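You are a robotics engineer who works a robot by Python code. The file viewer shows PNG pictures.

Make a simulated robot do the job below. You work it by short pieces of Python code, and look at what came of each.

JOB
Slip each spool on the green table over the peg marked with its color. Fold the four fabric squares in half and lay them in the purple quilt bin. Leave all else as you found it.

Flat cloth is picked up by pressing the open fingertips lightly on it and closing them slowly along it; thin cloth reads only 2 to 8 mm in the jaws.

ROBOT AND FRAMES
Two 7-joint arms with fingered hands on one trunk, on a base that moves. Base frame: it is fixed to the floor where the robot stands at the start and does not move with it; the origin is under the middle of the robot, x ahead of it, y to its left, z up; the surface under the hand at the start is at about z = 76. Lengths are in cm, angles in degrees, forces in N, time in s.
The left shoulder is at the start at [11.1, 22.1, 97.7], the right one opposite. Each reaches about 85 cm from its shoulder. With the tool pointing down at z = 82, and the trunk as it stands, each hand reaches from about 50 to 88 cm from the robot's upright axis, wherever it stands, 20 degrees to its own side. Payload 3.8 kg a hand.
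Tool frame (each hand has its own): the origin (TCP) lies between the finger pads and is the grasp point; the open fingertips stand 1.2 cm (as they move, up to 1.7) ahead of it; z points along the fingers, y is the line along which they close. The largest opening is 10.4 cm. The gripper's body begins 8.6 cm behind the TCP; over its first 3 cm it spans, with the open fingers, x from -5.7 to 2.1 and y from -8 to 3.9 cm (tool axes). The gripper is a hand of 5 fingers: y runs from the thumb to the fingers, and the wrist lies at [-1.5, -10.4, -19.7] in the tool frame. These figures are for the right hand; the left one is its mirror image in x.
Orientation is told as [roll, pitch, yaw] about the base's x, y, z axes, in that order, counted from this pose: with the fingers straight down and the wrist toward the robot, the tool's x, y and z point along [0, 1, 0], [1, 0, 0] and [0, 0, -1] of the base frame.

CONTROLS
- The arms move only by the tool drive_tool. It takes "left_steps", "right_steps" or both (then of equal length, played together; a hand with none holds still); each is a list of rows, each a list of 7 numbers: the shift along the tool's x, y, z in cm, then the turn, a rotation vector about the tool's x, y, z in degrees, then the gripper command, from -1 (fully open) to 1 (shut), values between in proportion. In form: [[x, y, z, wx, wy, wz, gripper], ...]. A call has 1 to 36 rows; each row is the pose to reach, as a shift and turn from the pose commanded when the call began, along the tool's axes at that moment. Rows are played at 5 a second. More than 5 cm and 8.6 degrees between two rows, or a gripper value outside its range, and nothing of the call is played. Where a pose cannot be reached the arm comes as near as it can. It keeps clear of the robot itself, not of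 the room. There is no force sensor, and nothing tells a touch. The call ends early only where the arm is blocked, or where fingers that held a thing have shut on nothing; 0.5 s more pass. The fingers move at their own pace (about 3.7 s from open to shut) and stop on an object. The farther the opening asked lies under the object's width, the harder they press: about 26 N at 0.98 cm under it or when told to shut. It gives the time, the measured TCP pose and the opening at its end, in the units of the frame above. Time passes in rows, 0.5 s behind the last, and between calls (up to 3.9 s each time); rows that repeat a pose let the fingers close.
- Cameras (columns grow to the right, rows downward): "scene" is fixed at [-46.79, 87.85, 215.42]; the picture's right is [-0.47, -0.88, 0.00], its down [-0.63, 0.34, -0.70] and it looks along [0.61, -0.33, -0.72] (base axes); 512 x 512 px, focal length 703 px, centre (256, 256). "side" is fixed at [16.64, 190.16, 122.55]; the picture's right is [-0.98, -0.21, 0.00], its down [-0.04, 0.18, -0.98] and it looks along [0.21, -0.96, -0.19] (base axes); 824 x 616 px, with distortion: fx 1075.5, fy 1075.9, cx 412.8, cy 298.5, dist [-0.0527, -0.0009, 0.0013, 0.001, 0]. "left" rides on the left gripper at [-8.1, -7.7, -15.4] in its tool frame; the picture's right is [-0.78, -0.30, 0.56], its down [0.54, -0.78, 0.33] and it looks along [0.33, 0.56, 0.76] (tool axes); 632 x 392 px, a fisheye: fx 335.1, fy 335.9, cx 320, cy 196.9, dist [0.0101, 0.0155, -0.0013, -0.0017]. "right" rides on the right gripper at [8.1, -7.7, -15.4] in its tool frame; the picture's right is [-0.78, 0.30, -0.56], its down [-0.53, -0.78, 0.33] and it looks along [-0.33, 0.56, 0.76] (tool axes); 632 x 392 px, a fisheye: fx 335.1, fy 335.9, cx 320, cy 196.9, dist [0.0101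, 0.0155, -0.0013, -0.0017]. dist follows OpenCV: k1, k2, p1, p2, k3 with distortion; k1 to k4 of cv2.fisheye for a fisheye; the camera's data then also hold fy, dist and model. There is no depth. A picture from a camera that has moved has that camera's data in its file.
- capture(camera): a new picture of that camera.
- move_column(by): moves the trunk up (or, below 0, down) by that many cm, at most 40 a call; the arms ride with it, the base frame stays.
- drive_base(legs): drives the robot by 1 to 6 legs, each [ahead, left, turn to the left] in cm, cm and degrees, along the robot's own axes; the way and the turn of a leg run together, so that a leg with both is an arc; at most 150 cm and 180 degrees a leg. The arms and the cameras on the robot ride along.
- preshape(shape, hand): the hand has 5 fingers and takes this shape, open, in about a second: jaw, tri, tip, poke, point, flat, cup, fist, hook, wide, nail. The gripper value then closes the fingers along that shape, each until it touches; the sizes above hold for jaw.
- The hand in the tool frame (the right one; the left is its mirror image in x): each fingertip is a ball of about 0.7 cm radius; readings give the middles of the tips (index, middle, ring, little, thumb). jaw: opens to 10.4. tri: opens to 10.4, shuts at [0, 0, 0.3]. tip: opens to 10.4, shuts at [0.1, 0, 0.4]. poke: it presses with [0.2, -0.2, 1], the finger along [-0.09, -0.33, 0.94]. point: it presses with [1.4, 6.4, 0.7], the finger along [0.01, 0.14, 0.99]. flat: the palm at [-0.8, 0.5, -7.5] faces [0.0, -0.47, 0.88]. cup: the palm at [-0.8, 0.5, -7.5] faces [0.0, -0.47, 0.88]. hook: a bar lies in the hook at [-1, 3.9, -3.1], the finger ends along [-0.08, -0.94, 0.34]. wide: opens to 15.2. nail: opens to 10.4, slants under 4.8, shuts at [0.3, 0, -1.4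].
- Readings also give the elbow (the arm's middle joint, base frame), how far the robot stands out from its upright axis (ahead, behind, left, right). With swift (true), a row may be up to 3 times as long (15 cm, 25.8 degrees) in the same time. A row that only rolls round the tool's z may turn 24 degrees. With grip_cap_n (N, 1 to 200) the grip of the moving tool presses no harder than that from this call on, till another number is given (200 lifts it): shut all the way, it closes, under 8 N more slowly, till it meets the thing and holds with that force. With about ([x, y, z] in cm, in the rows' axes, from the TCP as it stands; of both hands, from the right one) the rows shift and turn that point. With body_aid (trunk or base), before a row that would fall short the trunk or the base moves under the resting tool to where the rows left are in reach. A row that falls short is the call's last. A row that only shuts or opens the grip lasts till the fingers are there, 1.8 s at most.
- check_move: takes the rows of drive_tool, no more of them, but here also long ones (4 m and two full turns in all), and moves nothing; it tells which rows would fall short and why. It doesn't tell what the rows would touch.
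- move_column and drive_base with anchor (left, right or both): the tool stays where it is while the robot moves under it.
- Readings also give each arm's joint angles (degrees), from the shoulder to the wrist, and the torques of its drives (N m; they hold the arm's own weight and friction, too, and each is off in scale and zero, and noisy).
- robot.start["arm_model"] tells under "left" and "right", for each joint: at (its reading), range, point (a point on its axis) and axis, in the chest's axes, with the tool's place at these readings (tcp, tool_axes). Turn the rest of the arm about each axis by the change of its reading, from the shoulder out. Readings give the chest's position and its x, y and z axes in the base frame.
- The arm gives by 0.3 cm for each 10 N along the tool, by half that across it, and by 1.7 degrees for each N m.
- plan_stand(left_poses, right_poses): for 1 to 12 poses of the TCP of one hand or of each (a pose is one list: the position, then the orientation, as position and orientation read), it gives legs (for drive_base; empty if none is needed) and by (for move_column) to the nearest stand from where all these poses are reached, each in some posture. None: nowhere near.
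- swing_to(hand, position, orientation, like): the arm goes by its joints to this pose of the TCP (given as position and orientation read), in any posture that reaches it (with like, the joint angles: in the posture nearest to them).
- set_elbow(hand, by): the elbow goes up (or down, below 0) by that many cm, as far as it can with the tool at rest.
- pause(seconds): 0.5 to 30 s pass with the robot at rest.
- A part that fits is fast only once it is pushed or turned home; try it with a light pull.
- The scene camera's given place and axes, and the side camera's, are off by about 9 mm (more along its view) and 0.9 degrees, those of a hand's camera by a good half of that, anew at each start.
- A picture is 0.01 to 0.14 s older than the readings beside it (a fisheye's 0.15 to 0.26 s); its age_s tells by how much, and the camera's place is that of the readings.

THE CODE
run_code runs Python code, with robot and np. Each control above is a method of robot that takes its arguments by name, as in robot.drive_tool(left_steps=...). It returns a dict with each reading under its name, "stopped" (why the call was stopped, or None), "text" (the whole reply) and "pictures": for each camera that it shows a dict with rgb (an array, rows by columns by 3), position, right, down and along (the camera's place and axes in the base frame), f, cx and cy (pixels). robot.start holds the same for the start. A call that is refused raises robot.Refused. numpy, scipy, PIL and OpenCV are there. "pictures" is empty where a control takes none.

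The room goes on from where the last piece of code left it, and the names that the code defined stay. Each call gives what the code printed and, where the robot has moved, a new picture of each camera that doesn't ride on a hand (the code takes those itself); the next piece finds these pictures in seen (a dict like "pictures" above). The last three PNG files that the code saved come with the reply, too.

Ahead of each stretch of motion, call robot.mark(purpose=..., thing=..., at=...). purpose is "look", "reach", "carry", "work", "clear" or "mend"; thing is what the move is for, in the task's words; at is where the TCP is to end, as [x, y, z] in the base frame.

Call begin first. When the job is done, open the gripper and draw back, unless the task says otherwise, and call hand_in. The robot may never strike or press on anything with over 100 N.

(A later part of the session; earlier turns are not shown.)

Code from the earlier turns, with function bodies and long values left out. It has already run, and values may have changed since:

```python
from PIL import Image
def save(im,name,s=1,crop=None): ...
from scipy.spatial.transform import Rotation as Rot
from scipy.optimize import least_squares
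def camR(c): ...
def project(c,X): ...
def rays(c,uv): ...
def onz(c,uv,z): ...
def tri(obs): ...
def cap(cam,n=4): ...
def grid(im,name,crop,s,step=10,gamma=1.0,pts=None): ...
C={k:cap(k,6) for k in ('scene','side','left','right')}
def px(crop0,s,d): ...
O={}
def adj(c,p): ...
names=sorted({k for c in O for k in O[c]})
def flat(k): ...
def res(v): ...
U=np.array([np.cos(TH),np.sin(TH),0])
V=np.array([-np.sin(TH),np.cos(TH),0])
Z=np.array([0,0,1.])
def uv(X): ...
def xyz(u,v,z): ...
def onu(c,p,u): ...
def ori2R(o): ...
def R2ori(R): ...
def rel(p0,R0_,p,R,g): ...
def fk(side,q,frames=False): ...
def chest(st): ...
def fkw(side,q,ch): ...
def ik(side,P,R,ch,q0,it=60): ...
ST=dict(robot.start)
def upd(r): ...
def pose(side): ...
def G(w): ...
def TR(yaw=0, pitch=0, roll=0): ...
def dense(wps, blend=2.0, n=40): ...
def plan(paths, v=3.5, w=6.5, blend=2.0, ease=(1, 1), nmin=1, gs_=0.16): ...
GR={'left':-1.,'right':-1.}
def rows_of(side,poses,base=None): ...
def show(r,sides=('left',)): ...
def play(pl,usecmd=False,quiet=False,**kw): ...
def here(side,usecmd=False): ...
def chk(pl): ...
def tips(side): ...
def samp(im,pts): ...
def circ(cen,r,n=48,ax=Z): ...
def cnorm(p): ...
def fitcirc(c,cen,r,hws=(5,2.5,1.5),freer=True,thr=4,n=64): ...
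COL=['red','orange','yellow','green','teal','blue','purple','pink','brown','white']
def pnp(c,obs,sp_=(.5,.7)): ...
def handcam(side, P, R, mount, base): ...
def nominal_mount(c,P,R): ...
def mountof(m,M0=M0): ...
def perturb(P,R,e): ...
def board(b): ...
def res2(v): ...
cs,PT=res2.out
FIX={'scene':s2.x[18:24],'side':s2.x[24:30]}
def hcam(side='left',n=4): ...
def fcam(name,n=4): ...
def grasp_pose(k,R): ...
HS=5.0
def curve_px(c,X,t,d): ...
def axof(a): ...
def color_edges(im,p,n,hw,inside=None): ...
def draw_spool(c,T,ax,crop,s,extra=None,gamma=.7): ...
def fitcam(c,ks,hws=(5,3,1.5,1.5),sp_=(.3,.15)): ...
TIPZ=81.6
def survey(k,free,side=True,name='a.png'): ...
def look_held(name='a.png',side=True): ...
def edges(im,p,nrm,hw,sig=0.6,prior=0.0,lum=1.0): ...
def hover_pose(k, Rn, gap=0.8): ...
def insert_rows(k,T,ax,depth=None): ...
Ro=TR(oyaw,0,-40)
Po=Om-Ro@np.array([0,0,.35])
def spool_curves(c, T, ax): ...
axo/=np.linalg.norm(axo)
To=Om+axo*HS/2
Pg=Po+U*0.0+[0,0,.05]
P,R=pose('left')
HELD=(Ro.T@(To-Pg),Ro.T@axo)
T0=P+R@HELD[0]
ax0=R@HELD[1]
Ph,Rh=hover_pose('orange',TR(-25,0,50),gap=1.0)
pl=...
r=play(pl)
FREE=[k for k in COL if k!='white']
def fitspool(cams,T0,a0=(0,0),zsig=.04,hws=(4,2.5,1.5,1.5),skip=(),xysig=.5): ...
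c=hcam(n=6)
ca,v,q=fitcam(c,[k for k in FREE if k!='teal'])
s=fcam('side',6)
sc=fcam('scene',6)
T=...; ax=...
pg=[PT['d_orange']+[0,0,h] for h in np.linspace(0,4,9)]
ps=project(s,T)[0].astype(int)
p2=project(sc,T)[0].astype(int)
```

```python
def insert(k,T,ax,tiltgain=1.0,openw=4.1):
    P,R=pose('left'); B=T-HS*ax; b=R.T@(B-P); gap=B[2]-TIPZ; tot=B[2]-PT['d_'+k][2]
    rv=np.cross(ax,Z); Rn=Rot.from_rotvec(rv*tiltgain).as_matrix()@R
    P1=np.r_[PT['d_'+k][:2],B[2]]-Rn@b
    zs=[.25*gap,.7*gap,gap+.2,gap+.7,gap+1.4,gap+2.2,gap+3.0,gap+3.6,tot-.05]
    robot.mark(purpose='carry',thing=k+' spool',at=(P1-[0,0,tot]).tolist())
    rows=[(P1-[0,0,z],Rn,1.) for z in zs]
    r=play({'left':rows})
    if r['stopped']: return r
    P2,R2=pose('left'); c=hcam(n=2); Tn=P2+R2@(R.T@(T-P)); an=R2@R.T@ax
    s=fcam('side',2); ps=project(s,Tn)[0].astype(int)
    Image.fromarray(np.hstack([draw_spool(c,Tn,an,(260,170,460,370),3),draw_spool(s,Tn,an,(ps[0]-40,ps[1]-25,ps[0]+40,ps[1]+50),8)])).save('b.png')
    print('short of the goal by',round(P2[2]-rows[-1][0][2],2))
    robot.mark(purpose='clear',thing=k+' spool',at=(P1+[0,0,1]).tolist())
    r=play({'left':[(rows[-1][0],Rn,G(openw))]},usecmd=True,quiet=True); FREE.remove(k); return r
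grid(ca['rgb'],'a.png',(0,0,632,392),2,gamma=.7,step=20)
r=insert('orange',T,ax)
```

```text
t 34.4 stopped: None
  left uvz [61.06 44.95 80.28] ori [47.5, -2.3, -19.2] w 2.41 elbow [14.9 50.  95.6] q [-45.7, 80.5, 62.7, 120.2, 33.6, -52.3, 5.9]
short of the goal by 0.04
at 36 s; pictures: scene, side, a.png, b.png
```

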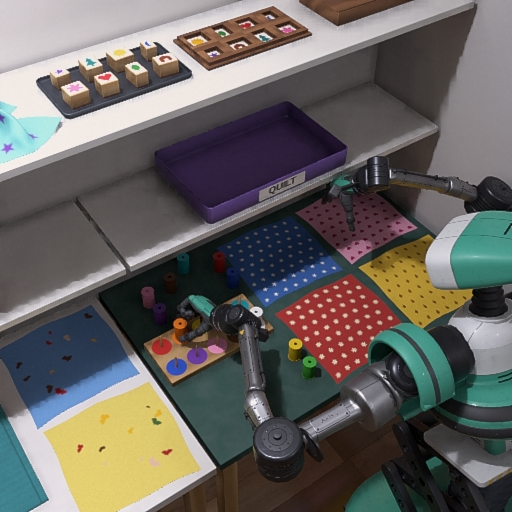

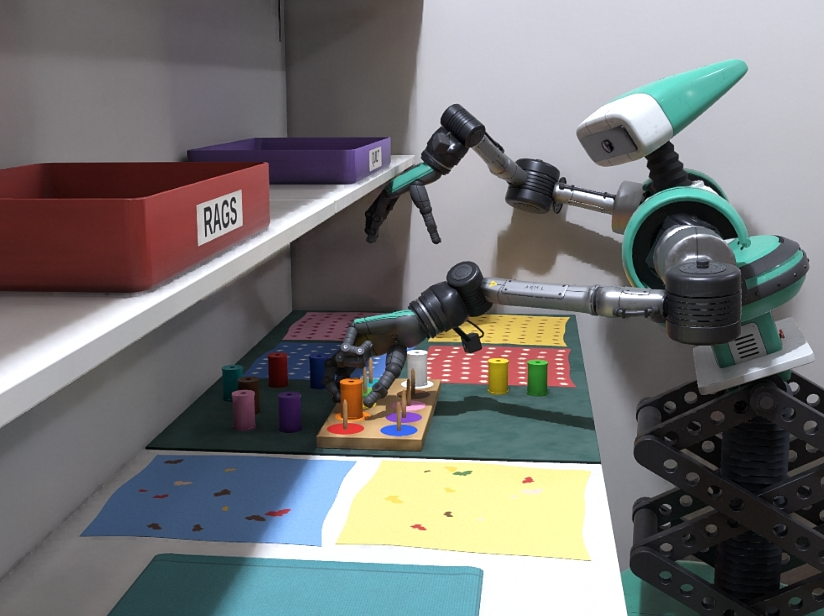

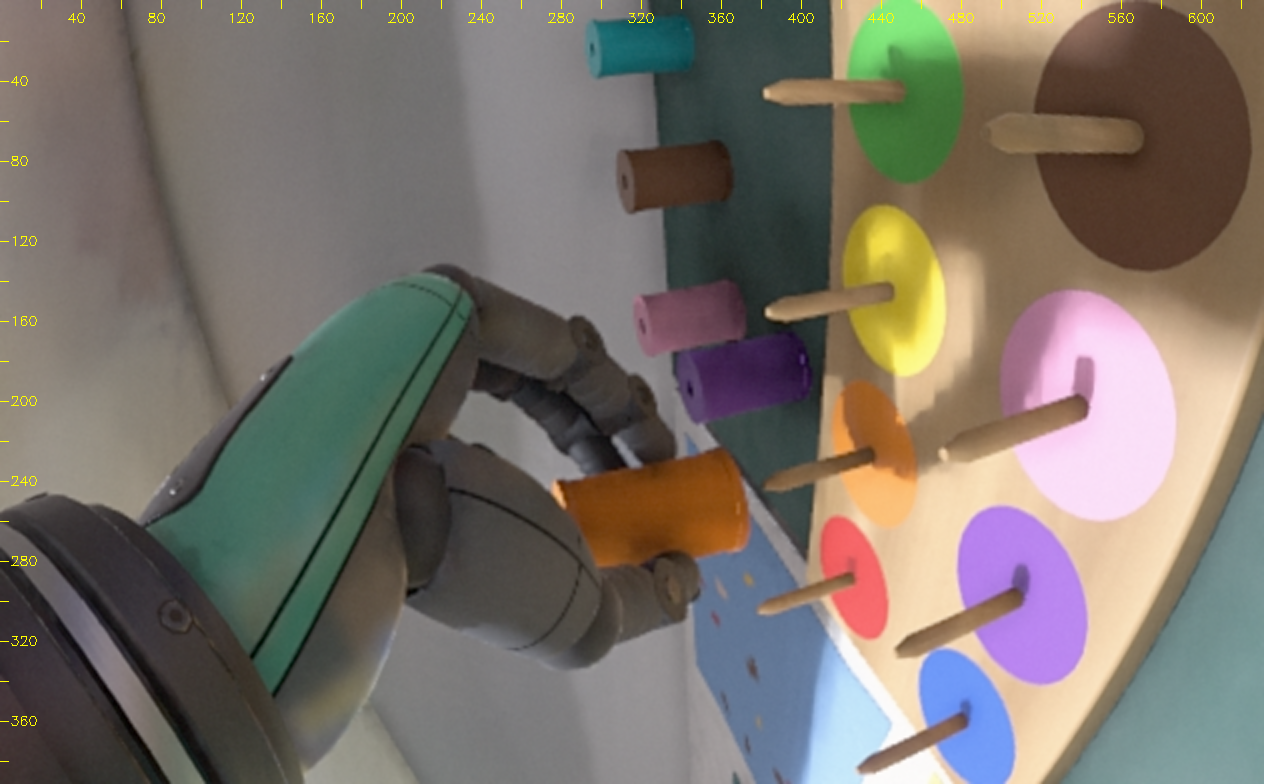

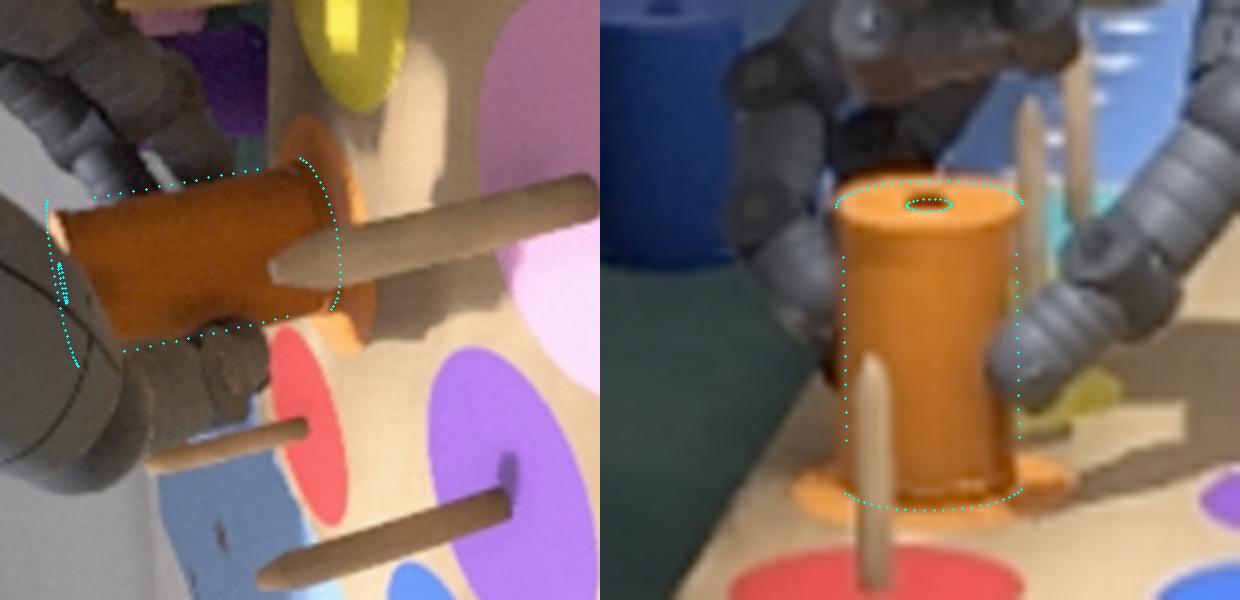

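```python
for p in [(172,60),(156,47),(148,90),(133,80)]:
    print('bracket',uv(onu(cs['L0'],[p],87.5)[0]).round(1),uv(onz(cs['L0'],[p],106.9)[0]).round(1))
SD=adj(C['side'],FIX['side']); SC=adj(C['scene'],FIX['scene'])
W2={k:tri([(SD,O['side'][k]),(SC,O['scene'][k])])[0] for k in names if k[0] in 'BS' or k in('tab_fl','tab_nl')}
for k in W2: print(k,uv(W2[k]).round(1))
BOX={'shelf':((60.9,87.5),(-34,130),(106.9,108.7)),'upper':((58.3,87.5),(-34,130),(141.5,144)),'table':((27.6,87.5),(-34,130),(72,75.78)),
 'back':((87.4,99),(-60,130),(0,200)),'wall':((-100,99),(-50,-34.0),(0,250)),'board':((50.6,64.6),(25,54.2),(75,77.6)),
 'binF':((61.9,62.4),(-4.4,35.4),(108.7,113.7)),'binB':((86.3,86.9),(-4.4,35.4),(108.7,113.7)),'binL':((61.9,86.9),(34.9,35.4),(108.7,113.7)),'binR':((61.9,86.9),(-4.4,-3.9),(108.7,113.7)),'binfloor':((61.9,86.9),(-4.4,35.4),(108.7,109.0))}
def chain(pts,rad,n=3):
    o=[]
    for i in range(len(pts)-1):
        for t in np.linspace(0,1,n,endpoint=False): o.append(np.r_[np.array(pts[i])*(1-t)+np.array(pts[i+1])*t,rad[i]*(1-t)+rad[i+1]*t])
    o.append(np.r_[pts[-1],rad[-1]]); return o
def hand_spheres(side,w,shape='tri'):
    # left hand's tool frame, mirrored for the right
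    h=w/2+.65; S=[]; k=min(1,w/10.4)
    xs=[-.9,.9] if shape=='tri' else [-.6,1.1,2.8,4.3]
    for x in xs:
        dz=-1.7 if x>4 else 0
        S+=chain([(x,h,.4+dz),(x,h+1.4*(1-k*.9),-.8-k+dz),(x,h+2.5-3.2*k,-3.2-k+dz*.5),(x,2.7,-7.6)],[.65,.72,.78,.85])
    if shape=='tri':
        for x,dz in ((2.5,0),(3.65,-.6)): S+=chain([(x,-.7,-5.6+dz),(x,-.2,-3.5+dz),(x,2.2,-2.9+dz),(x+.3,2.4,-7.6)],[.6,.65,.7,.8])
    S+=chain([(0,-h,.3),(0,-h-.8*(1-k),-1.3),(-.4,-h-1.9+2.8*k,-4.5),(-.8,-3.8,-8.5)],[.75,.8,1.0,1.6])
    for x in (-1,1.5,4): S+=chain([(x,2.0,-8.4),(x*.7+.45,-3.5,-11.8)],[1.5,1.9])
    S+=[(1.5,-5.3,-13.2,3.6),(1.5,-7,-15.5,4.0)]+[(1.5+x,-10.4,-19.7,2.9) for x in(-2.3,0,2.3)]+[(-8.4,-8.3,-16.3,2.2),(-5,-8,-16.5,1.)]
    S=np.array(S,float)
    if side=='right': S[:,0]*=-1
    return S
def body_spheres(side,P,R,w,q=None,ch=None,shape='tri'):
    S=hand_spheres(side,w,shape); X=S[:,:3]@R.T+P; rad=S[:,3]
    if q is not None:
        pts=fkw(side,q,ch)[2]; A=np.array(chain([pts[2],pts[3]],[4.5,3],4)[:-1]+[np.r_[pts[3],6.]]+chain([pts[4],pts[5]],[3,2.6],6))
        X=np.vstack([X,A[:,:3]]); rad=np.r_[rad,A[:,3]]
    return X,rad
PLACED=lambda:[k for k in COL if k not in FREE]
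def clearance(X,rad,ignore=()):
    Y=uv(X); out={}
    for k,b in BOX.items():
        b=np.array(b); d=np.maximum(b[:,0]-Y,Y-b[:,1]); out[k]=(np.linalg.norm(np.maximum(d,0),axis=1)+np.minimum(d.max(1),0)-rad).min()
    cyl={}
    for k in COL:
        if k in FREE: cyl['s_'+k]=(PT['s_'+k],1.6); cyl['peg_'+k]=(np.r_[PT['d_'+k][:2],TIPZ],.3)
        else: cyl['p_'+k]=(PT['d_'+k]+[0,0,5],1.7)
    for k,(t,r_) in cyl.items():
        d=np.stack([np.linalg.norm(X[:,:2]-t[:2],axis=1)-r_,X[:,2]-t[2]],1); out[k]=(np.linalg.norm(np.maximum(d,0),axis=1)+np.minimum(d.max(1),0)-rad).min()
    return {k:v for k,v in out.items() if k not in ignore}
def audit(pl,held=False,ignore=(),lim=1.5,shape='tri',ch=None,q0=None,verbose=False):
    ch=ch or chest(ST); res={}
    for side,rows in pl.items():
        q=(q0 or {}).get(side,ST[side+'_joint angles']); worst={}; emax=0; prev=rows[0] if q0 else here(side)
        for i,(P,R,g) in enumerate(rows):
            q,e=ik(side,P,R,ch,q); emax=max(emax,e)
            for f in (.5,1):
                Pm=prev[0]*(1-f)+P*f; w=2.5 if (held and g>.99) else 10.4*(1-g)/2
                X,rad=body_spheres(side,Pm,R,w,q,ch,shape)
                if held:
                    Tt=Pm+R@HELD[0]; a_=R@HELD[1]; ring=circ(Tt-a_*HS,1.6,12,a_)[0]; X=np.vstack([X,ring]); rad=np.r_[rad,np.zeros(12)]
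                for k,v in clearance(X,rad,ignore).items():
                    if v<worst.get(k,(99,))[0]: worst[k]=(round(float(v),1),i)
            prev=(P,R,g)
            if verbose: print(i,uv(P).round(1),q.round(0),uv(fkw(side,q,ch)[2][3]).round(0),round(e,1))
        print(side,len(rows),'rows; ik err',round(emax,1),'q end',q.round(0),'near:',{k:v for k,v in worst.items() if v[0]<lim}); res[side]=q
    return res
R=TR(-70); Pg=grasp_pose('yellow',R); P,Rc=pose('left')
pl=plan({'left':[here('left'),(P+[0,0,5.5],Rc,G(4.4)),(Pg+[0,0,8.5]+U*5+V*4,TR(-60,0,8),G(5.2)),(Pg+[0,0,4],R,G(5.2))]},v=[2.2,3.5,2.2],blend=[0,2,4,0]); print(chk(pl))
audit({'left':pl['left']+[(Pg,R,G(4.6))]},verbose=True)
```

```text
bracket [87.5 52.6 97.1] [ 55.1  42.2 106.9]
bracket [ 87.5  52.3 100.8] [ 61.4  44.1 106.9]
bracket [87.5 59.5 97.1] [ 55.2  45.  106.9]
bracket [ 87.5  59.3 100.5] [ 60.8  47.5 106.9]
B_bnl [ 62.5  34.8 109. ]
B_fl [ 86.6  35.  113.7]
B_fr [ 86.6  -4.  113.7]
B_nl [ 62.5  34.7 113.9]
B_nr [ 62.3  -3.7 113.9]
S_r [ 61.  -33.9 108.7]
S_seam [ 61.1  55.6 108.7]
tab_fl [87.6 55.4 75.5]
tab_nl [27.7 55.4 75.7]
every row is in reach
0 [61.1 45.  81.3] [-45.  80.  64. 120.  35. -53.   4.] [15. 50. 96.] 0.0
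1 [61.1 45.  83.4] [-44.  80.  66. 120.  39. -56.   1.] [15. 50. 96.] 0.0
2 [60.8 44.6 85.3] [-42.  80.  68. 121.  42. -58.  -1.] [15. 50. 96.] 0.0
3 [59.4 43.1 86. ] [-41.  79.  71. 123.  52. -60.  -8.] [14. 50. 95.] 0.0
4 [57.8 41.3 86.1] [-40.  77.  73. 124.  61. -61. -14.] [14. 50. 95.] 0.0
5 [56.1 39.5 86.3] [-39.  76.  75. 125.  69. -64. -18.] [13. 50. 95.] 0.0
6 [54.5 37.6 86.5] [-38.  75.  76. 126.  77. -66. -22.] [13. 50. 95.] 0.0
7 [52.8 35.8 86.7] [-37.  74.  77. 126.  84. -69. -25.] [13. 50. 94.] 0.0
8 [51.2 34.  86.9] [-36.  74.  77. 127.  91. -71. -28.] [12. 50. 94.] 0.0
9 [49.5 32.1 87.1] [-35.  74.  78. 127.  98. -74. -30.] [13. 50. 94.] 0.0
10 [47.9 30.4 87.1] [-35.  74.  77. 127. 104. -75. -31.] [13. 50. 94.] 0.0
11 [46.3 28.9 86.6] [-35.  74.  77. 128. 109. -76. -33.] [12. 50. 94.] 0.0
12 [44.9 27.6 85.7] [-35.  73.  76. 129. 111. -77. -34.] [12. 50. 94.] 0.0
13 [43.6 26.5 84.6] [-36.  73.  74. 131. 112. -77. -35.] [12. 50. 94.] 0.0
14 [42.3 25.5 83.4] [-37.  72.  73. 132. 113. -76. -37.] [12. 50. 94.] 0.0
15 [41.7 25.1 82.9] [-37.  72.  72. 133. 114. -76. -37.] [11. 50. 94.] 0.0
16 [41.7 25.1 78.9] [-40.  70.  67. 134. 110. -71. -41.] [10. 50. 93.] 0.0
left 17 rows; ik err 0.0 q end [-40.  70.  67. 134. 110. -71. -41.] near: {'p_orange': (0.3, 0), 's_yellow': (0.6, 16), 'peg_yellow': (1.3, 0)}
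at 36 s; pictures: scene, side
```

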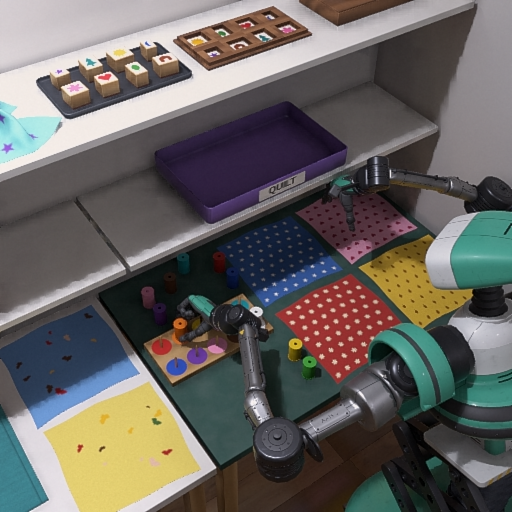

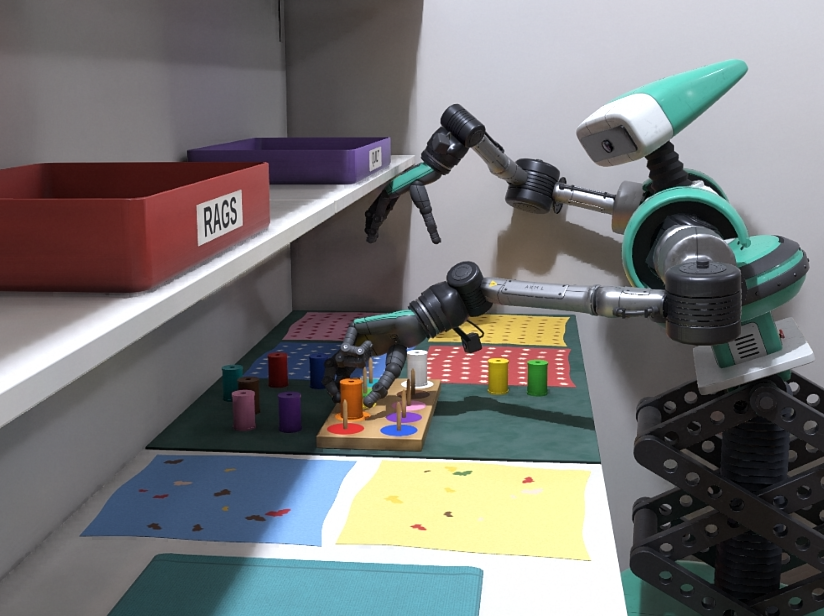

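```python
robot.mark(purpose='reach',thing='yellow spool',at=Pg.tolist())
r=play(pl)
def locate(k,name='a.png'):
    # the standing spool as the hand camera sees it, in the arm's own reckoning
    c=hcam(); T,ax,q=fitspool([c],PT['s_'+k],(0,0),zsig=.02,hws=(6,4,2.5,1.5,1.5)); P,R=pose('left')
    print(k,'offset',uv(T-PT['s_'+k]).round(2),'tilt',np.degrees(uv(ax))[:2].round(1),q)
    Image.fromarray(draw_spool(c,T,ax,(250,170,450,350),4,tips('left'),gamma=.55)).save(name)
    return T,ax,q
def grip(k,T,R,w=4.6,depth=1.85):
    global HELD
    Pg=T-R@np.array([0,0,-depth]); P,_=pose('left')
    robot.mark(purpose='reach',thing=k+' spool',at=Pg.tolist())
    pl=plan({'left':[here('left'),(np.r_[Pg[:2],Pg[2]+(P[2]-Pg[2])*.7],R,GR['left']),(Pg,R,G(w))]},v=1.5,blend=.5); pl['left']+=[(Pg,R,1.0)]
    r=play(pl,grip_cap_n=16); HELD=(R.T@(T-Pg),R.T@Z); return Pg
def liftoff(Pg,R,zs=(.02,.08,.2,.45,.9)): return [(Pg+[0,0,z],R,1.) for z in zs]
T,ax,q=locate('yellow')
```

```text
t 39.6 stopped: None
  left uvz [41.72 25.04 82.85] ori [0.1, 0.3, -64.0] w 5.1 elbow [11.5 49.9 93.6] q [-37.7, 72.0, 72.9, 133.0, 113.9, -76.1, -36.9]
yellow offset [-0.13 -0.04 -0.  ] tilt [0.2 0.5] [[31, 22, 22, 14, 14]]
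at 40 s; pictures: scene, side, a.png
```

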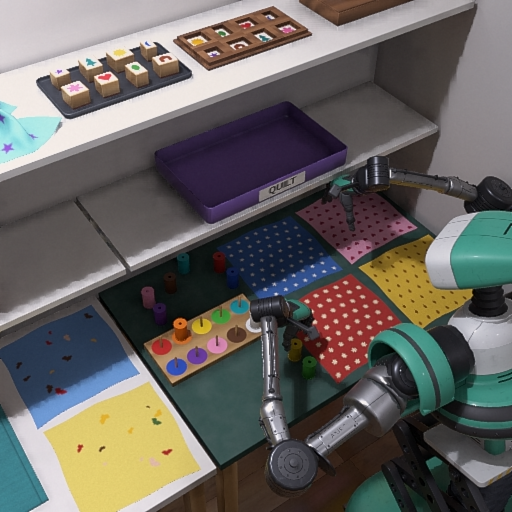

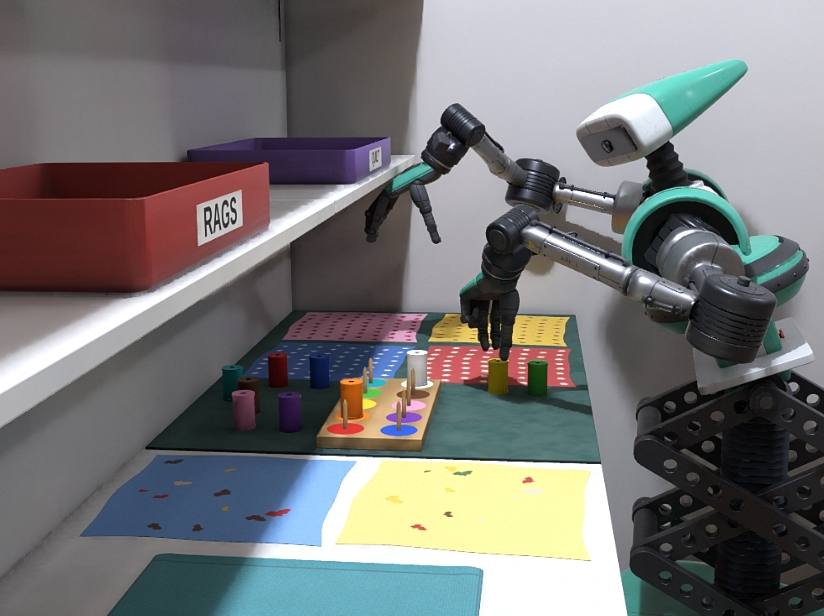

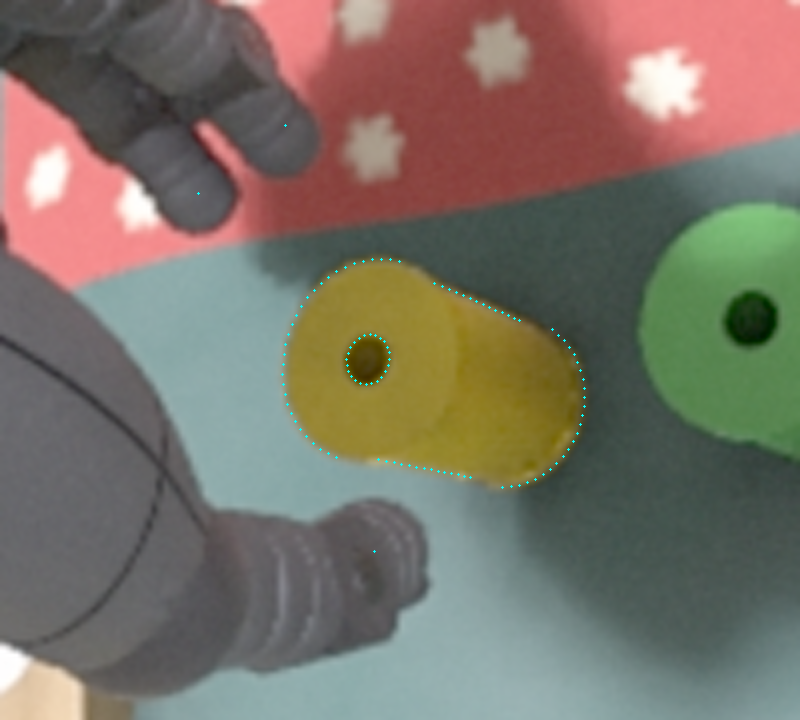

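```python
def grip(k,T,R,w=4.6,depth=1.85):
    global HELD
    Pg=T-R@np.array([-.1,-.03,-depth]); P,_=pose('left')
    robot.mark(purpose='reach',thing=k+' spool',at=Pg.tolist())
    pl=plan({'left':[here('left'),(np.r_[Pg[:2],Pg[2]+(P[2]-Pg[2])*.7],R,GR['left']),(Pg,R,G(w))]},v=1.5,blend=.5); pl['left']+=[(Pg,R,1.0)]
    r=play(pl,grip_cap_n=16); HELD=(R.T@(T-Pg),R.T@Z); return Pg
def survey(k,name='a.png',discs=None,skip=(),useside=True):
    c=hcam(); ca,v,q=fitcam(c,discs or COL); P,R=pose('left'); print('cam corr',uv(v[:3]).round(2),v[3:].round(2),q)
    Rc=Rot.from_rotvec(np.radians(v[3:])).as_matrix()
    T0=ca['position']+Rc@(P+R@HELD[0]-c['position']); a0=uv(Rc@R@HELD[1]); a0=a0[:2]/a0[2]
    s=fcam('side')
    T1,ax1,q1=fitspool([ca],T0,a0,zsig=.05,hws=(5,3,1.5,1.5)); print(' hand only: bottom-peg',uv(T1-HS*ax1-PT['d_'+k]).round(2),'tilt',np.degrees(uv(ax1))[:2].round(1),q1)
    T,ax,q=fitspool([ca,s],T1,uv(ax1)[:2],zsig=.05,skip=skip,hws=(2.5,1.5,1.5)); print(' both     : bottom-peg',uv(T-HS*ax-PT['d_'+k]).round(2),'tilt',np.degrees(uv(ax))[:2].round(1),q,'moved in hand',uv(T-T0).round(2))
    if not useside: T,ax=T1,ax1
    pg=[PT['d_'+k]+[0,0,h] for h in np.linspace(0,4,9)]; ex=np.vstack([circ(PT['d_'+j],2.46,24)[0] for j in COL]+pg)
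    ps=project(s,T)[0].astype(int)
    a=draw_spool(ca,T,ax,(260,160,500,360),4,ex,gamma=.6); b=draw_spool(s,T,ax,(ps[0]-35,ps[1]-15,ps[0]+35,ps[1]+85),8,pg,gamma=.6)
    Image.fromarray(np.hstack([a,b])).save(name)
    return T,ax
R=TR(-70); Pg=grip('yellow',T,R)
ARMC=xyz(.18,-.05,0)
Ph,Rh=hover_pose('yellow',TR(-8))
robot.mark(purpose='carry',thing='yellow spool',at=(Ph-[0,0,4.8]).tolist())
lo=liftoff(Pg,R)
pl=plan({'left':[lo[-1],(np.r_[Pg[:2],87.3]+U*1.5+V*2,TR(-62),1.),(Ph+[0,0,1.4]-U*2-V*1,TR(-12),1.),(Ph,Rh,1.)]},v=2.6,blend=[0,4,1.5,0]); pl['left']=lo+pl['left']
audit(pl,held=True,ignore=('s_yellow','table')); print(chk(pl))
r=play(pl,usecmd=True)
if not r['stopped']: T,ax=survey('yellow')
```

```text
t 42.5 stopped: None
  left uvz [41.78 25.01 78.92] ori [-0.2, -0.4, -64.2] w 2.37 elbow [10.5 49.7 93. ] q [-39.9, 69.9, 67.2, 133.5, 110.3, -71.2, -40.9]
left 18 rows; ik err 0.0 q end [-40.  91.  73. 101.  86. -65.  10.] near: {'peg_yellow': (1.3, 17)}
every row is in reach
t 46.7 stopped: None
  left uvz [61.17 39.73 85.51] ori [0.0, 0.3, -2.0] w 2.32 elbow [19.6 49.5 98.5] q [-35.1, 90.8, 68.2, 100.6, 86.4, -65.5, 10.2]
cam corr [ 0.17 -0.05  0.07] [ 0.06  0.01 -0.09] {'red': 34, 'orange': 23, 'yellow': 36, 'green': 48, 'teal': 48, 'blue': 0, 'purple': 16, 'pink': 37, 'brown': 42, 'white': 21}
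 hand only: bottom-peg [0.07 0.04 4.88] tilt [ 0.1 -1.1] [[21, 23, 15, 13, 4]]
 both     : bottom-peg [0.03 0.01 4.96] tilt [-0.  -1.3] [[18, 24, 15, 14, 6], [20, 0, 21, 8, 7]] moved in hand [-0.03 -0.12  0.12]
at 47 s; pictures: scene, side, a.png
```

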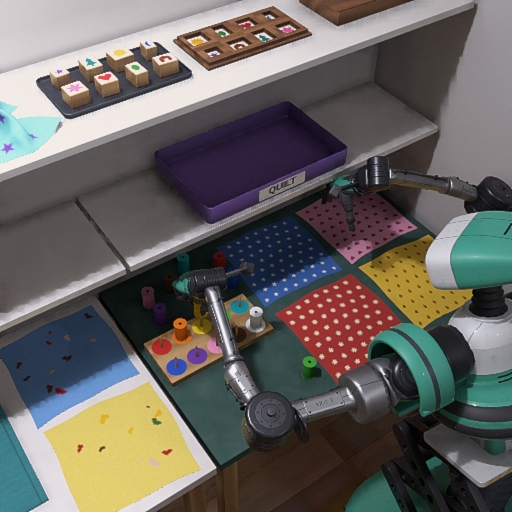

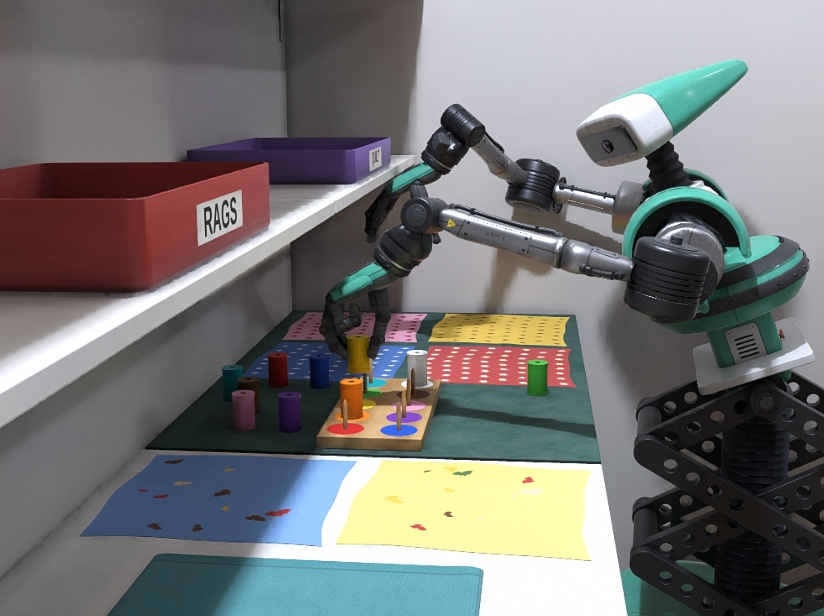

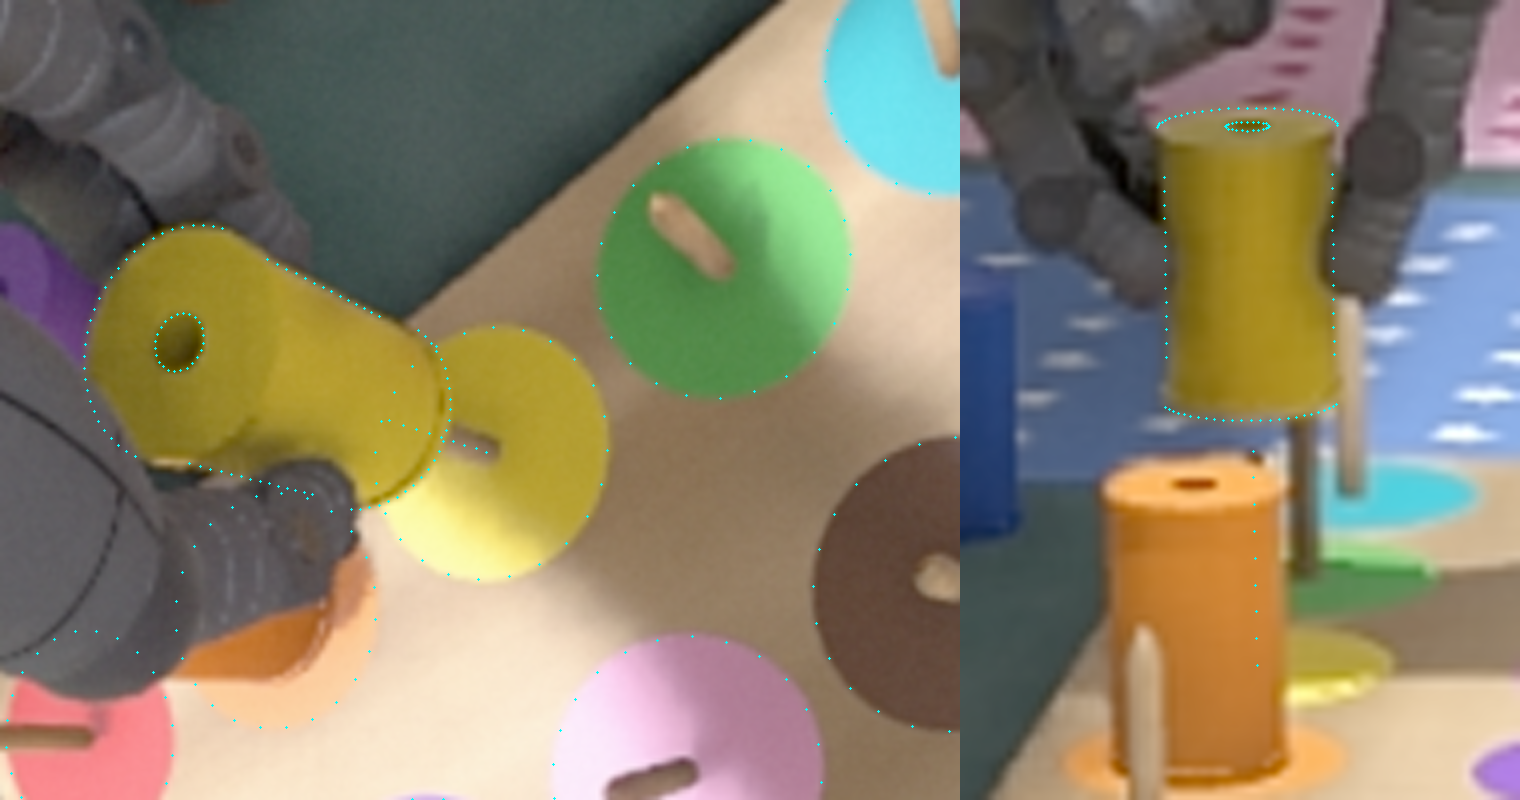

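```python
r=insert('yellow',T,ax,.6)
R=TR(-85); Pg=grasp_pose('green',R)+xyz(-.13,-.04,0); P,Rc=pose('left')
pl=plan({'left':[here('left'),(P+[0,0,5],Rc,G(4.4)),(Pg+[0,0,7.5]+U*6+V*3,TR(-78),G(5.2)),(Pg+[0,0,3.6],R,G(5.2))]},v=[2.2,3.8,2.4],w=7.5,blend=[0,2,4,0])
t=chk({'left':pl['left']+[(Pg,R,G(4.6))]}); print(t); audit({'left':pl['left']+[(Pg,R,G(4.6))]})
if t.startswith('every'):
    robot.mark(purpose='reach',thing='green spool',at=Pg.tolist()); r=play(pl); T,ax,q=locate('green')
```

```text
t 48.7 stopped: None
  left uvz [61.14 39.76 80.57] ori [-0.7, 0.1, -2.0] w 2.31 elbow [18.9 49.7 97.6] q [-37.7, 89.0, 63.4, 101.9, 84.7, -58.1, 10.6]
short of the goal by -0.03
every row is in reach
left 17 rows; ik err 0.0 q end [-34.  60.  65. 139. 114. -85. -54.] near: {'p_yellow': (0.4, 0), 's_green': (0.6, 16)}
t 53.8 stopped: None
  left uvz [35.52 25.42 82.5 ] ori [0.3, -0.4, -78.7] w 5.0 elbow [ 8.1 48.6 89.8] q [-30.2, 61.9, 69.3, 138.8, 118.8, -88.6, -49.3]
green offset [-0.32 -0.11 -0.01] tilt [-0.3  0.6] [[22, 24, 21, 13, 14]]
at 54 s; pictures: scene, side, b.png, a.png
```

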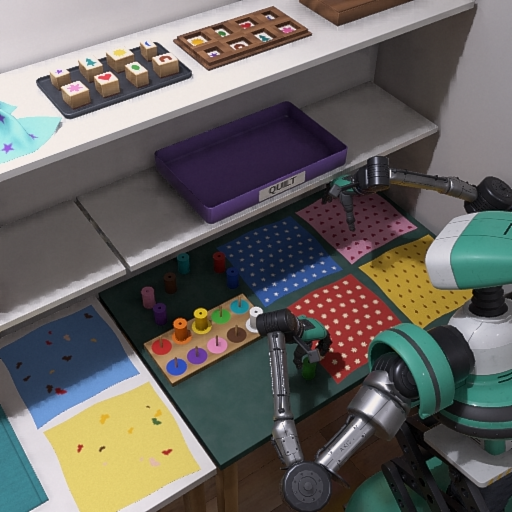

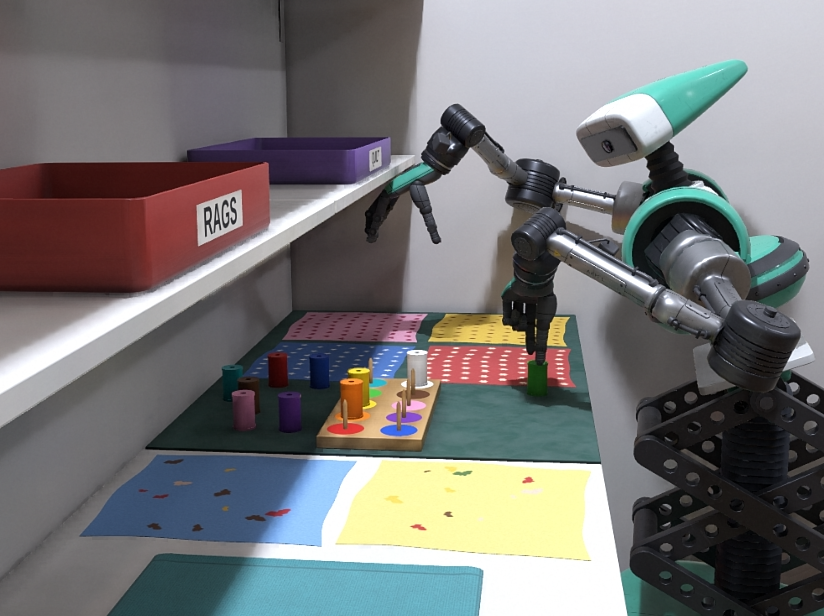

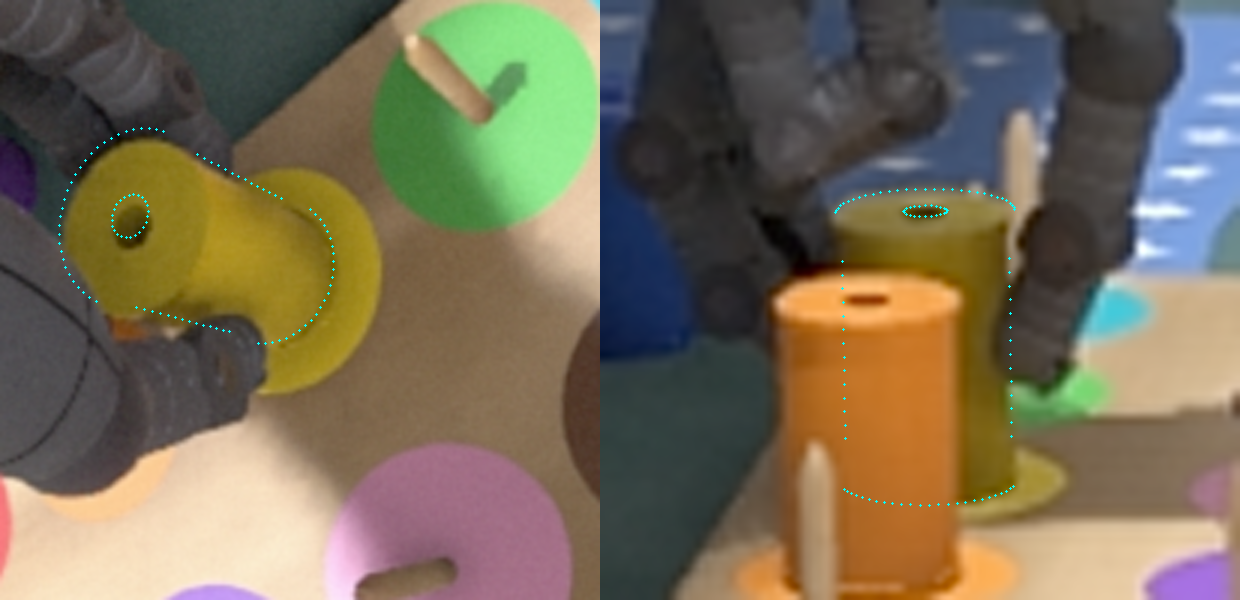

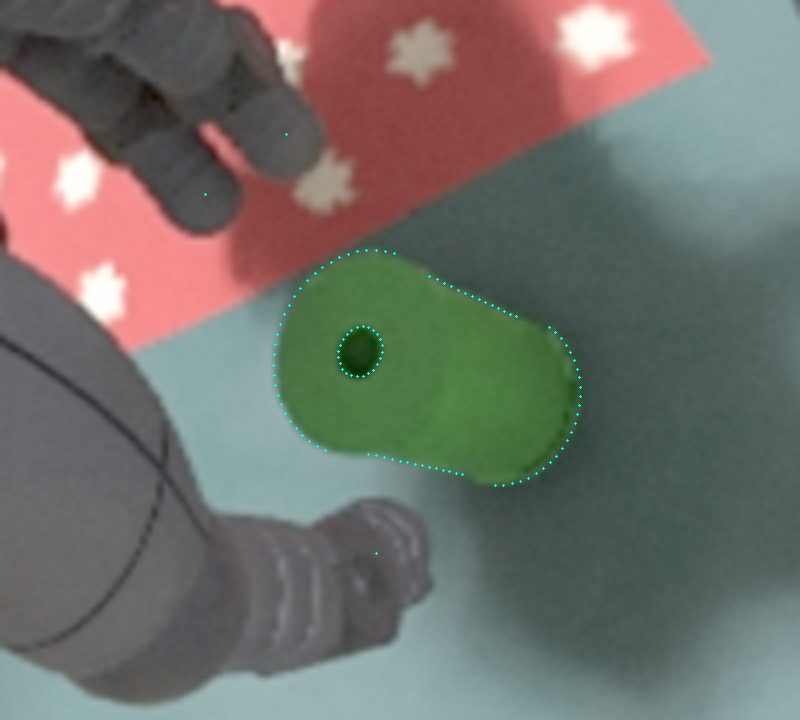

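```python
R=TR(-85); Pg=grip('green',T,R)
Ph,Rh=hover_pose('green',TR(-8))
robot.mark(purpose='carry',thing='green spool',at=(Ph-[0,0,4.8]).tolist())
lo=liftoff(Pg,R)
pl=plan({'left':[lo[-1],(np.r_[Pg[:2],87.6]+U*4+V*3,TR(-76),1.),(Ph+[0,0,1.6]-U*2.5,TR(-12),1.),(Ph,Rh,1.)]},v=2.8,w=7,blend=[0,4,1.5,0]); pl['left']=lo+pl['left']
audit(pl,held=True,ignore=('s_green','table')); t=chk(pl); print(t)
if t.startswith('every'):
    r=play(pl,usecmd=True)
    if not r['stopped']: T,ax=survey('green')
```

```text
t 56.7 stopped: None
  left uvz [35.48 25.37 78.99] ori [-0.1, -0.1, -79.2] w 2.41 elbow [ 7.1 48.2 89.3] q [-32.5, 59.9, 64.1, 139.3, 113.8, -85.7, -53.3]
left 20 rows; ik err 0.0 q end [-35.  94.  67. 107.  83. -65.  21.] near: {'peg_green': (1.3, 19)}
every row is in reach
t 61.1 stopped: None
  left uvz [61.24 33.94 85.44] ori [-0.1, 0.5, -2.3] w 2.25 elbow [21.1 49.1 99.6] q [-31.1, 94.7, 63.0, 106.7, 83.7, -64.9, 20.7]
cam corr [ 0.02 -0.09  0.13] [ 0.06  0.01 -0.18] {'red': 22, 'orange': 21, 'yellow': 19, 'green': 37, 'teal': 48, 'blue': 0, 'purple': 0, 'pink': 4, 'brown': 37, 'white': 40}
 hand only: bottom-peg [-0.05  0.13  4.83] tilt [ 0.8 -0.1] [[17, 24, 19, 10, 6]]
 both     : bottom-peg [-0.05  0.1   4.88] tilt [ 0.4 -0. ] [[12, 24, 19, 12, 6], [21, 0, 23, 6, 10]] moved in hand [0.   0.23 0.05]
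at 61 s; pictures: scene, side, a.png
```

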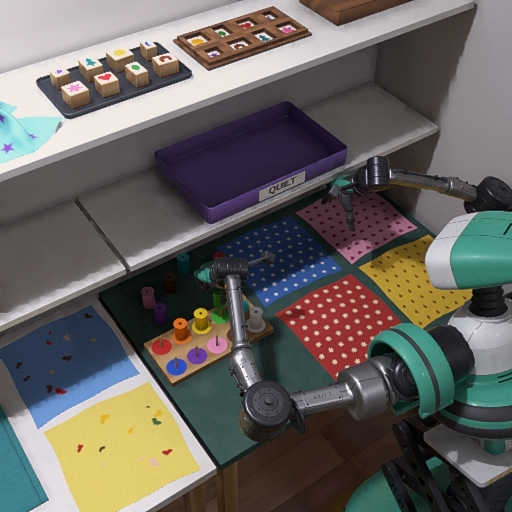

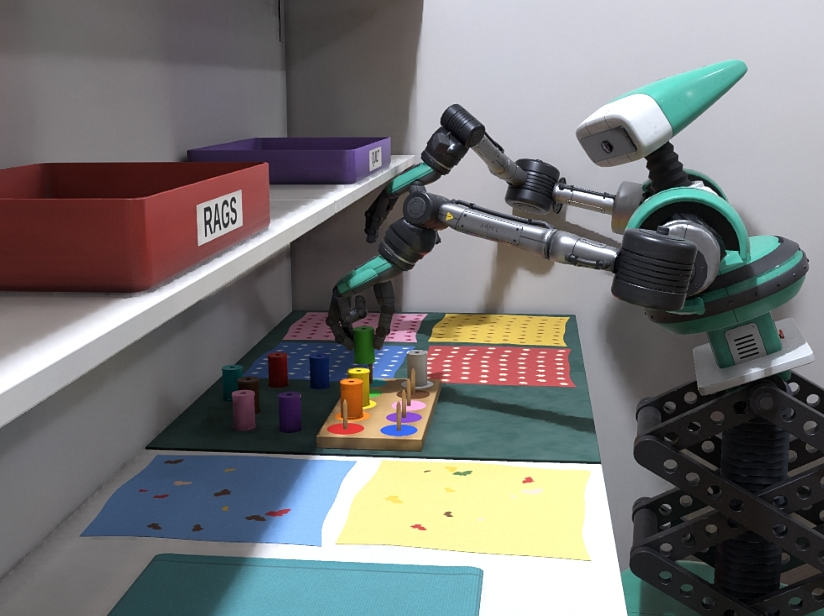

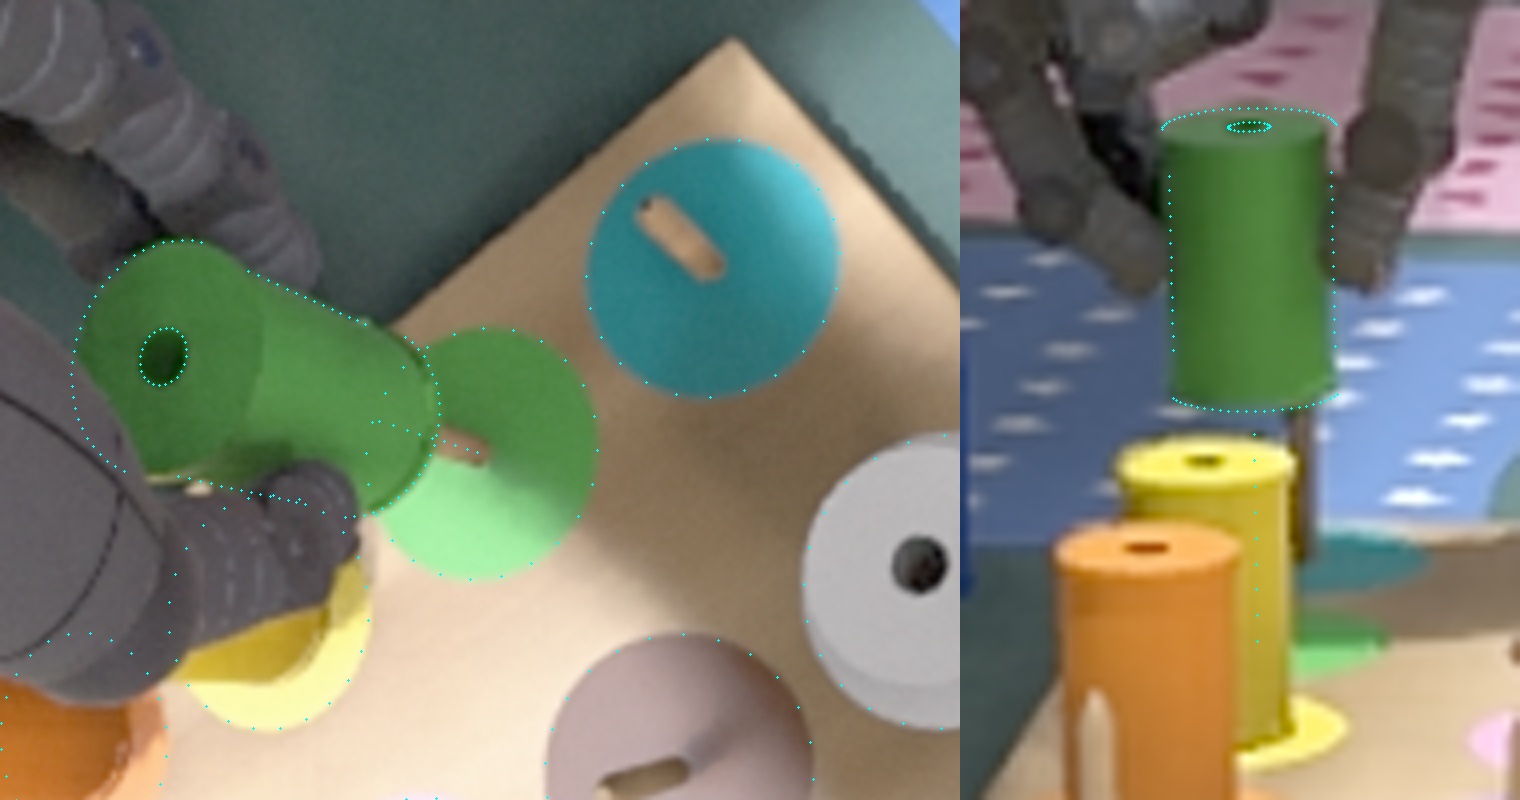

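```python
r=insert('green',T,ax,.6)
R=TR(0); Pg=grasp_pose('blue',R)+xyz(-.2,.05,0); P,Rc=pose('left')
pl=plan({'left':[here('left'),(np.r_[P[:2],85.3],Rc,G(4.3)),(xyz(66.5,27.5,84.6),R,G(4.6)),(np.r_[Pg[:2],82.5],R,G(4.6))]},v=[2.2,2.6,2.0],blend=[0,1.5,3,0])
t=chk({'left':pl['left']+[(Pg,R,G(4.6))]}); print(t); audit({'left':pl['left']+[(Pg,R,G(4.4))]},lim=3)
```

```text
t 63.4 stopped: None
  left uvz [61.21 33.8  80.53] ori [0.1, 0.1, -2.3] w 2.3 elbow [20.7 49.2 98.7] q [-34.0, 93.0, 58.5, 108.9, 79.2, -58.0, 22.7]
short of the goal by -0.08
every row is in reach
left 10 rows; ik err 0.0 q end [-43. 120.  58.  95.  75. -52.  48.] near: {'shelf': (1.8, 7), 'table': (2.1, 9), 'board': (1.9, 9), 's_red': (0.9, 9), 'p_yellow': (1.9, 0), 'p_green': (0.3, 0), 'peg_teal': (2.3, 5), 's_blue': (0.5, 9)}
at 65 s; pictures: scene, side, b.png
```

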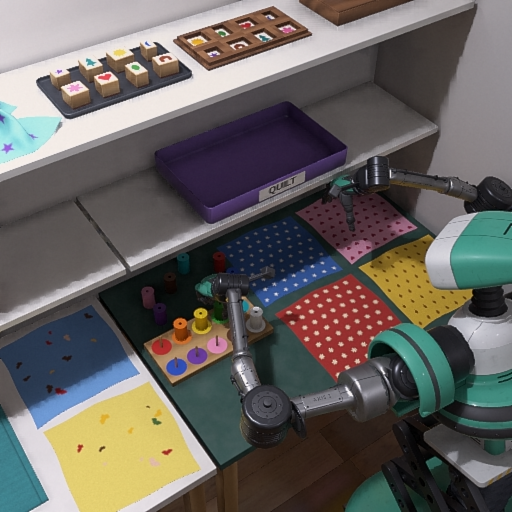

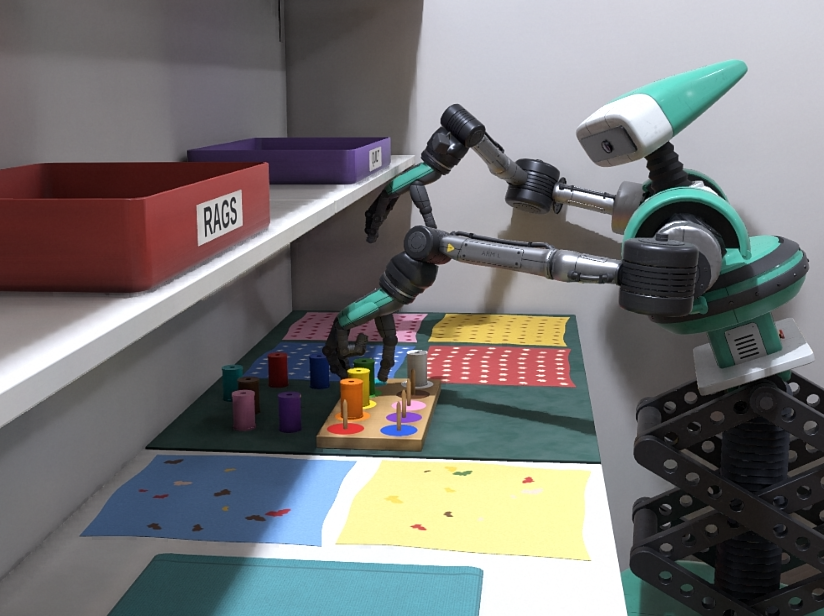

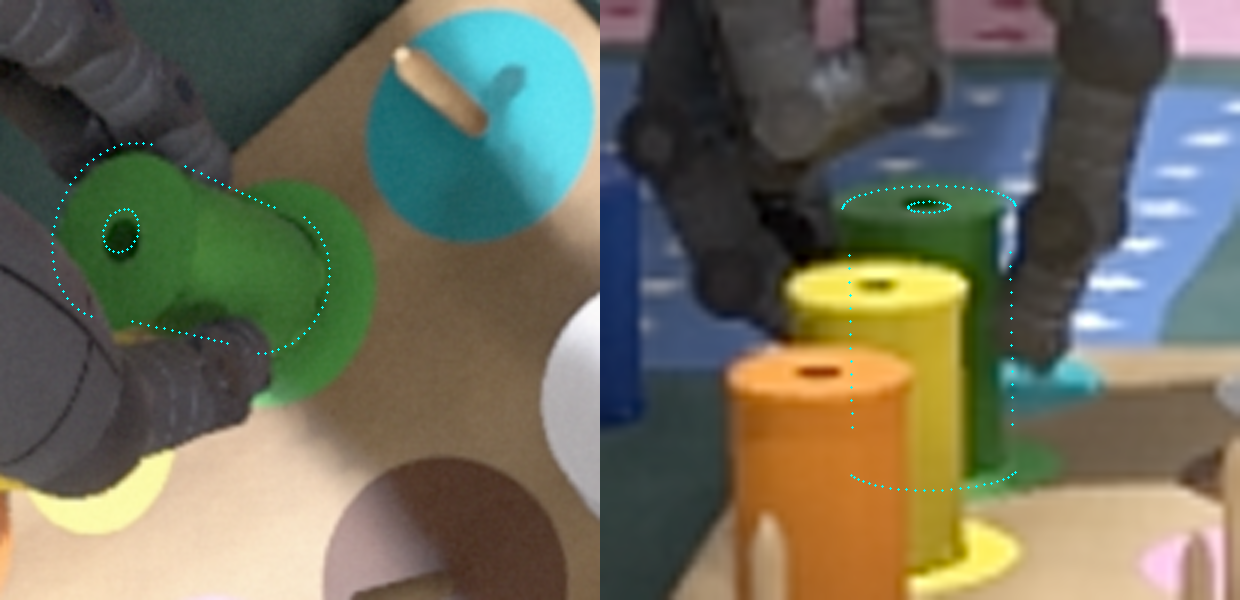

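```python
robot.mark(purpose='reach',thing='blue spool',at=Pg.tolist()); r=play(pl); T,ax,q=locate('blue')
```

```text
t 67.1 stopped: None
  left uvz [69.89 24.54 82.46] ori [-0.1, 0.1, 6.0] w 4.49 elbow [ 31.4  43.3 103.7] q [-43.6, 119.3, 64.7, 94.3, 77.0, -57.8, 44.6]
blue offset [-0.27  0.07 -0.  ] tilt [-0.5 -0.9] [[27, 18, 24, 14, 11]]
at 67 s; pictures: scene, side, a.png
```

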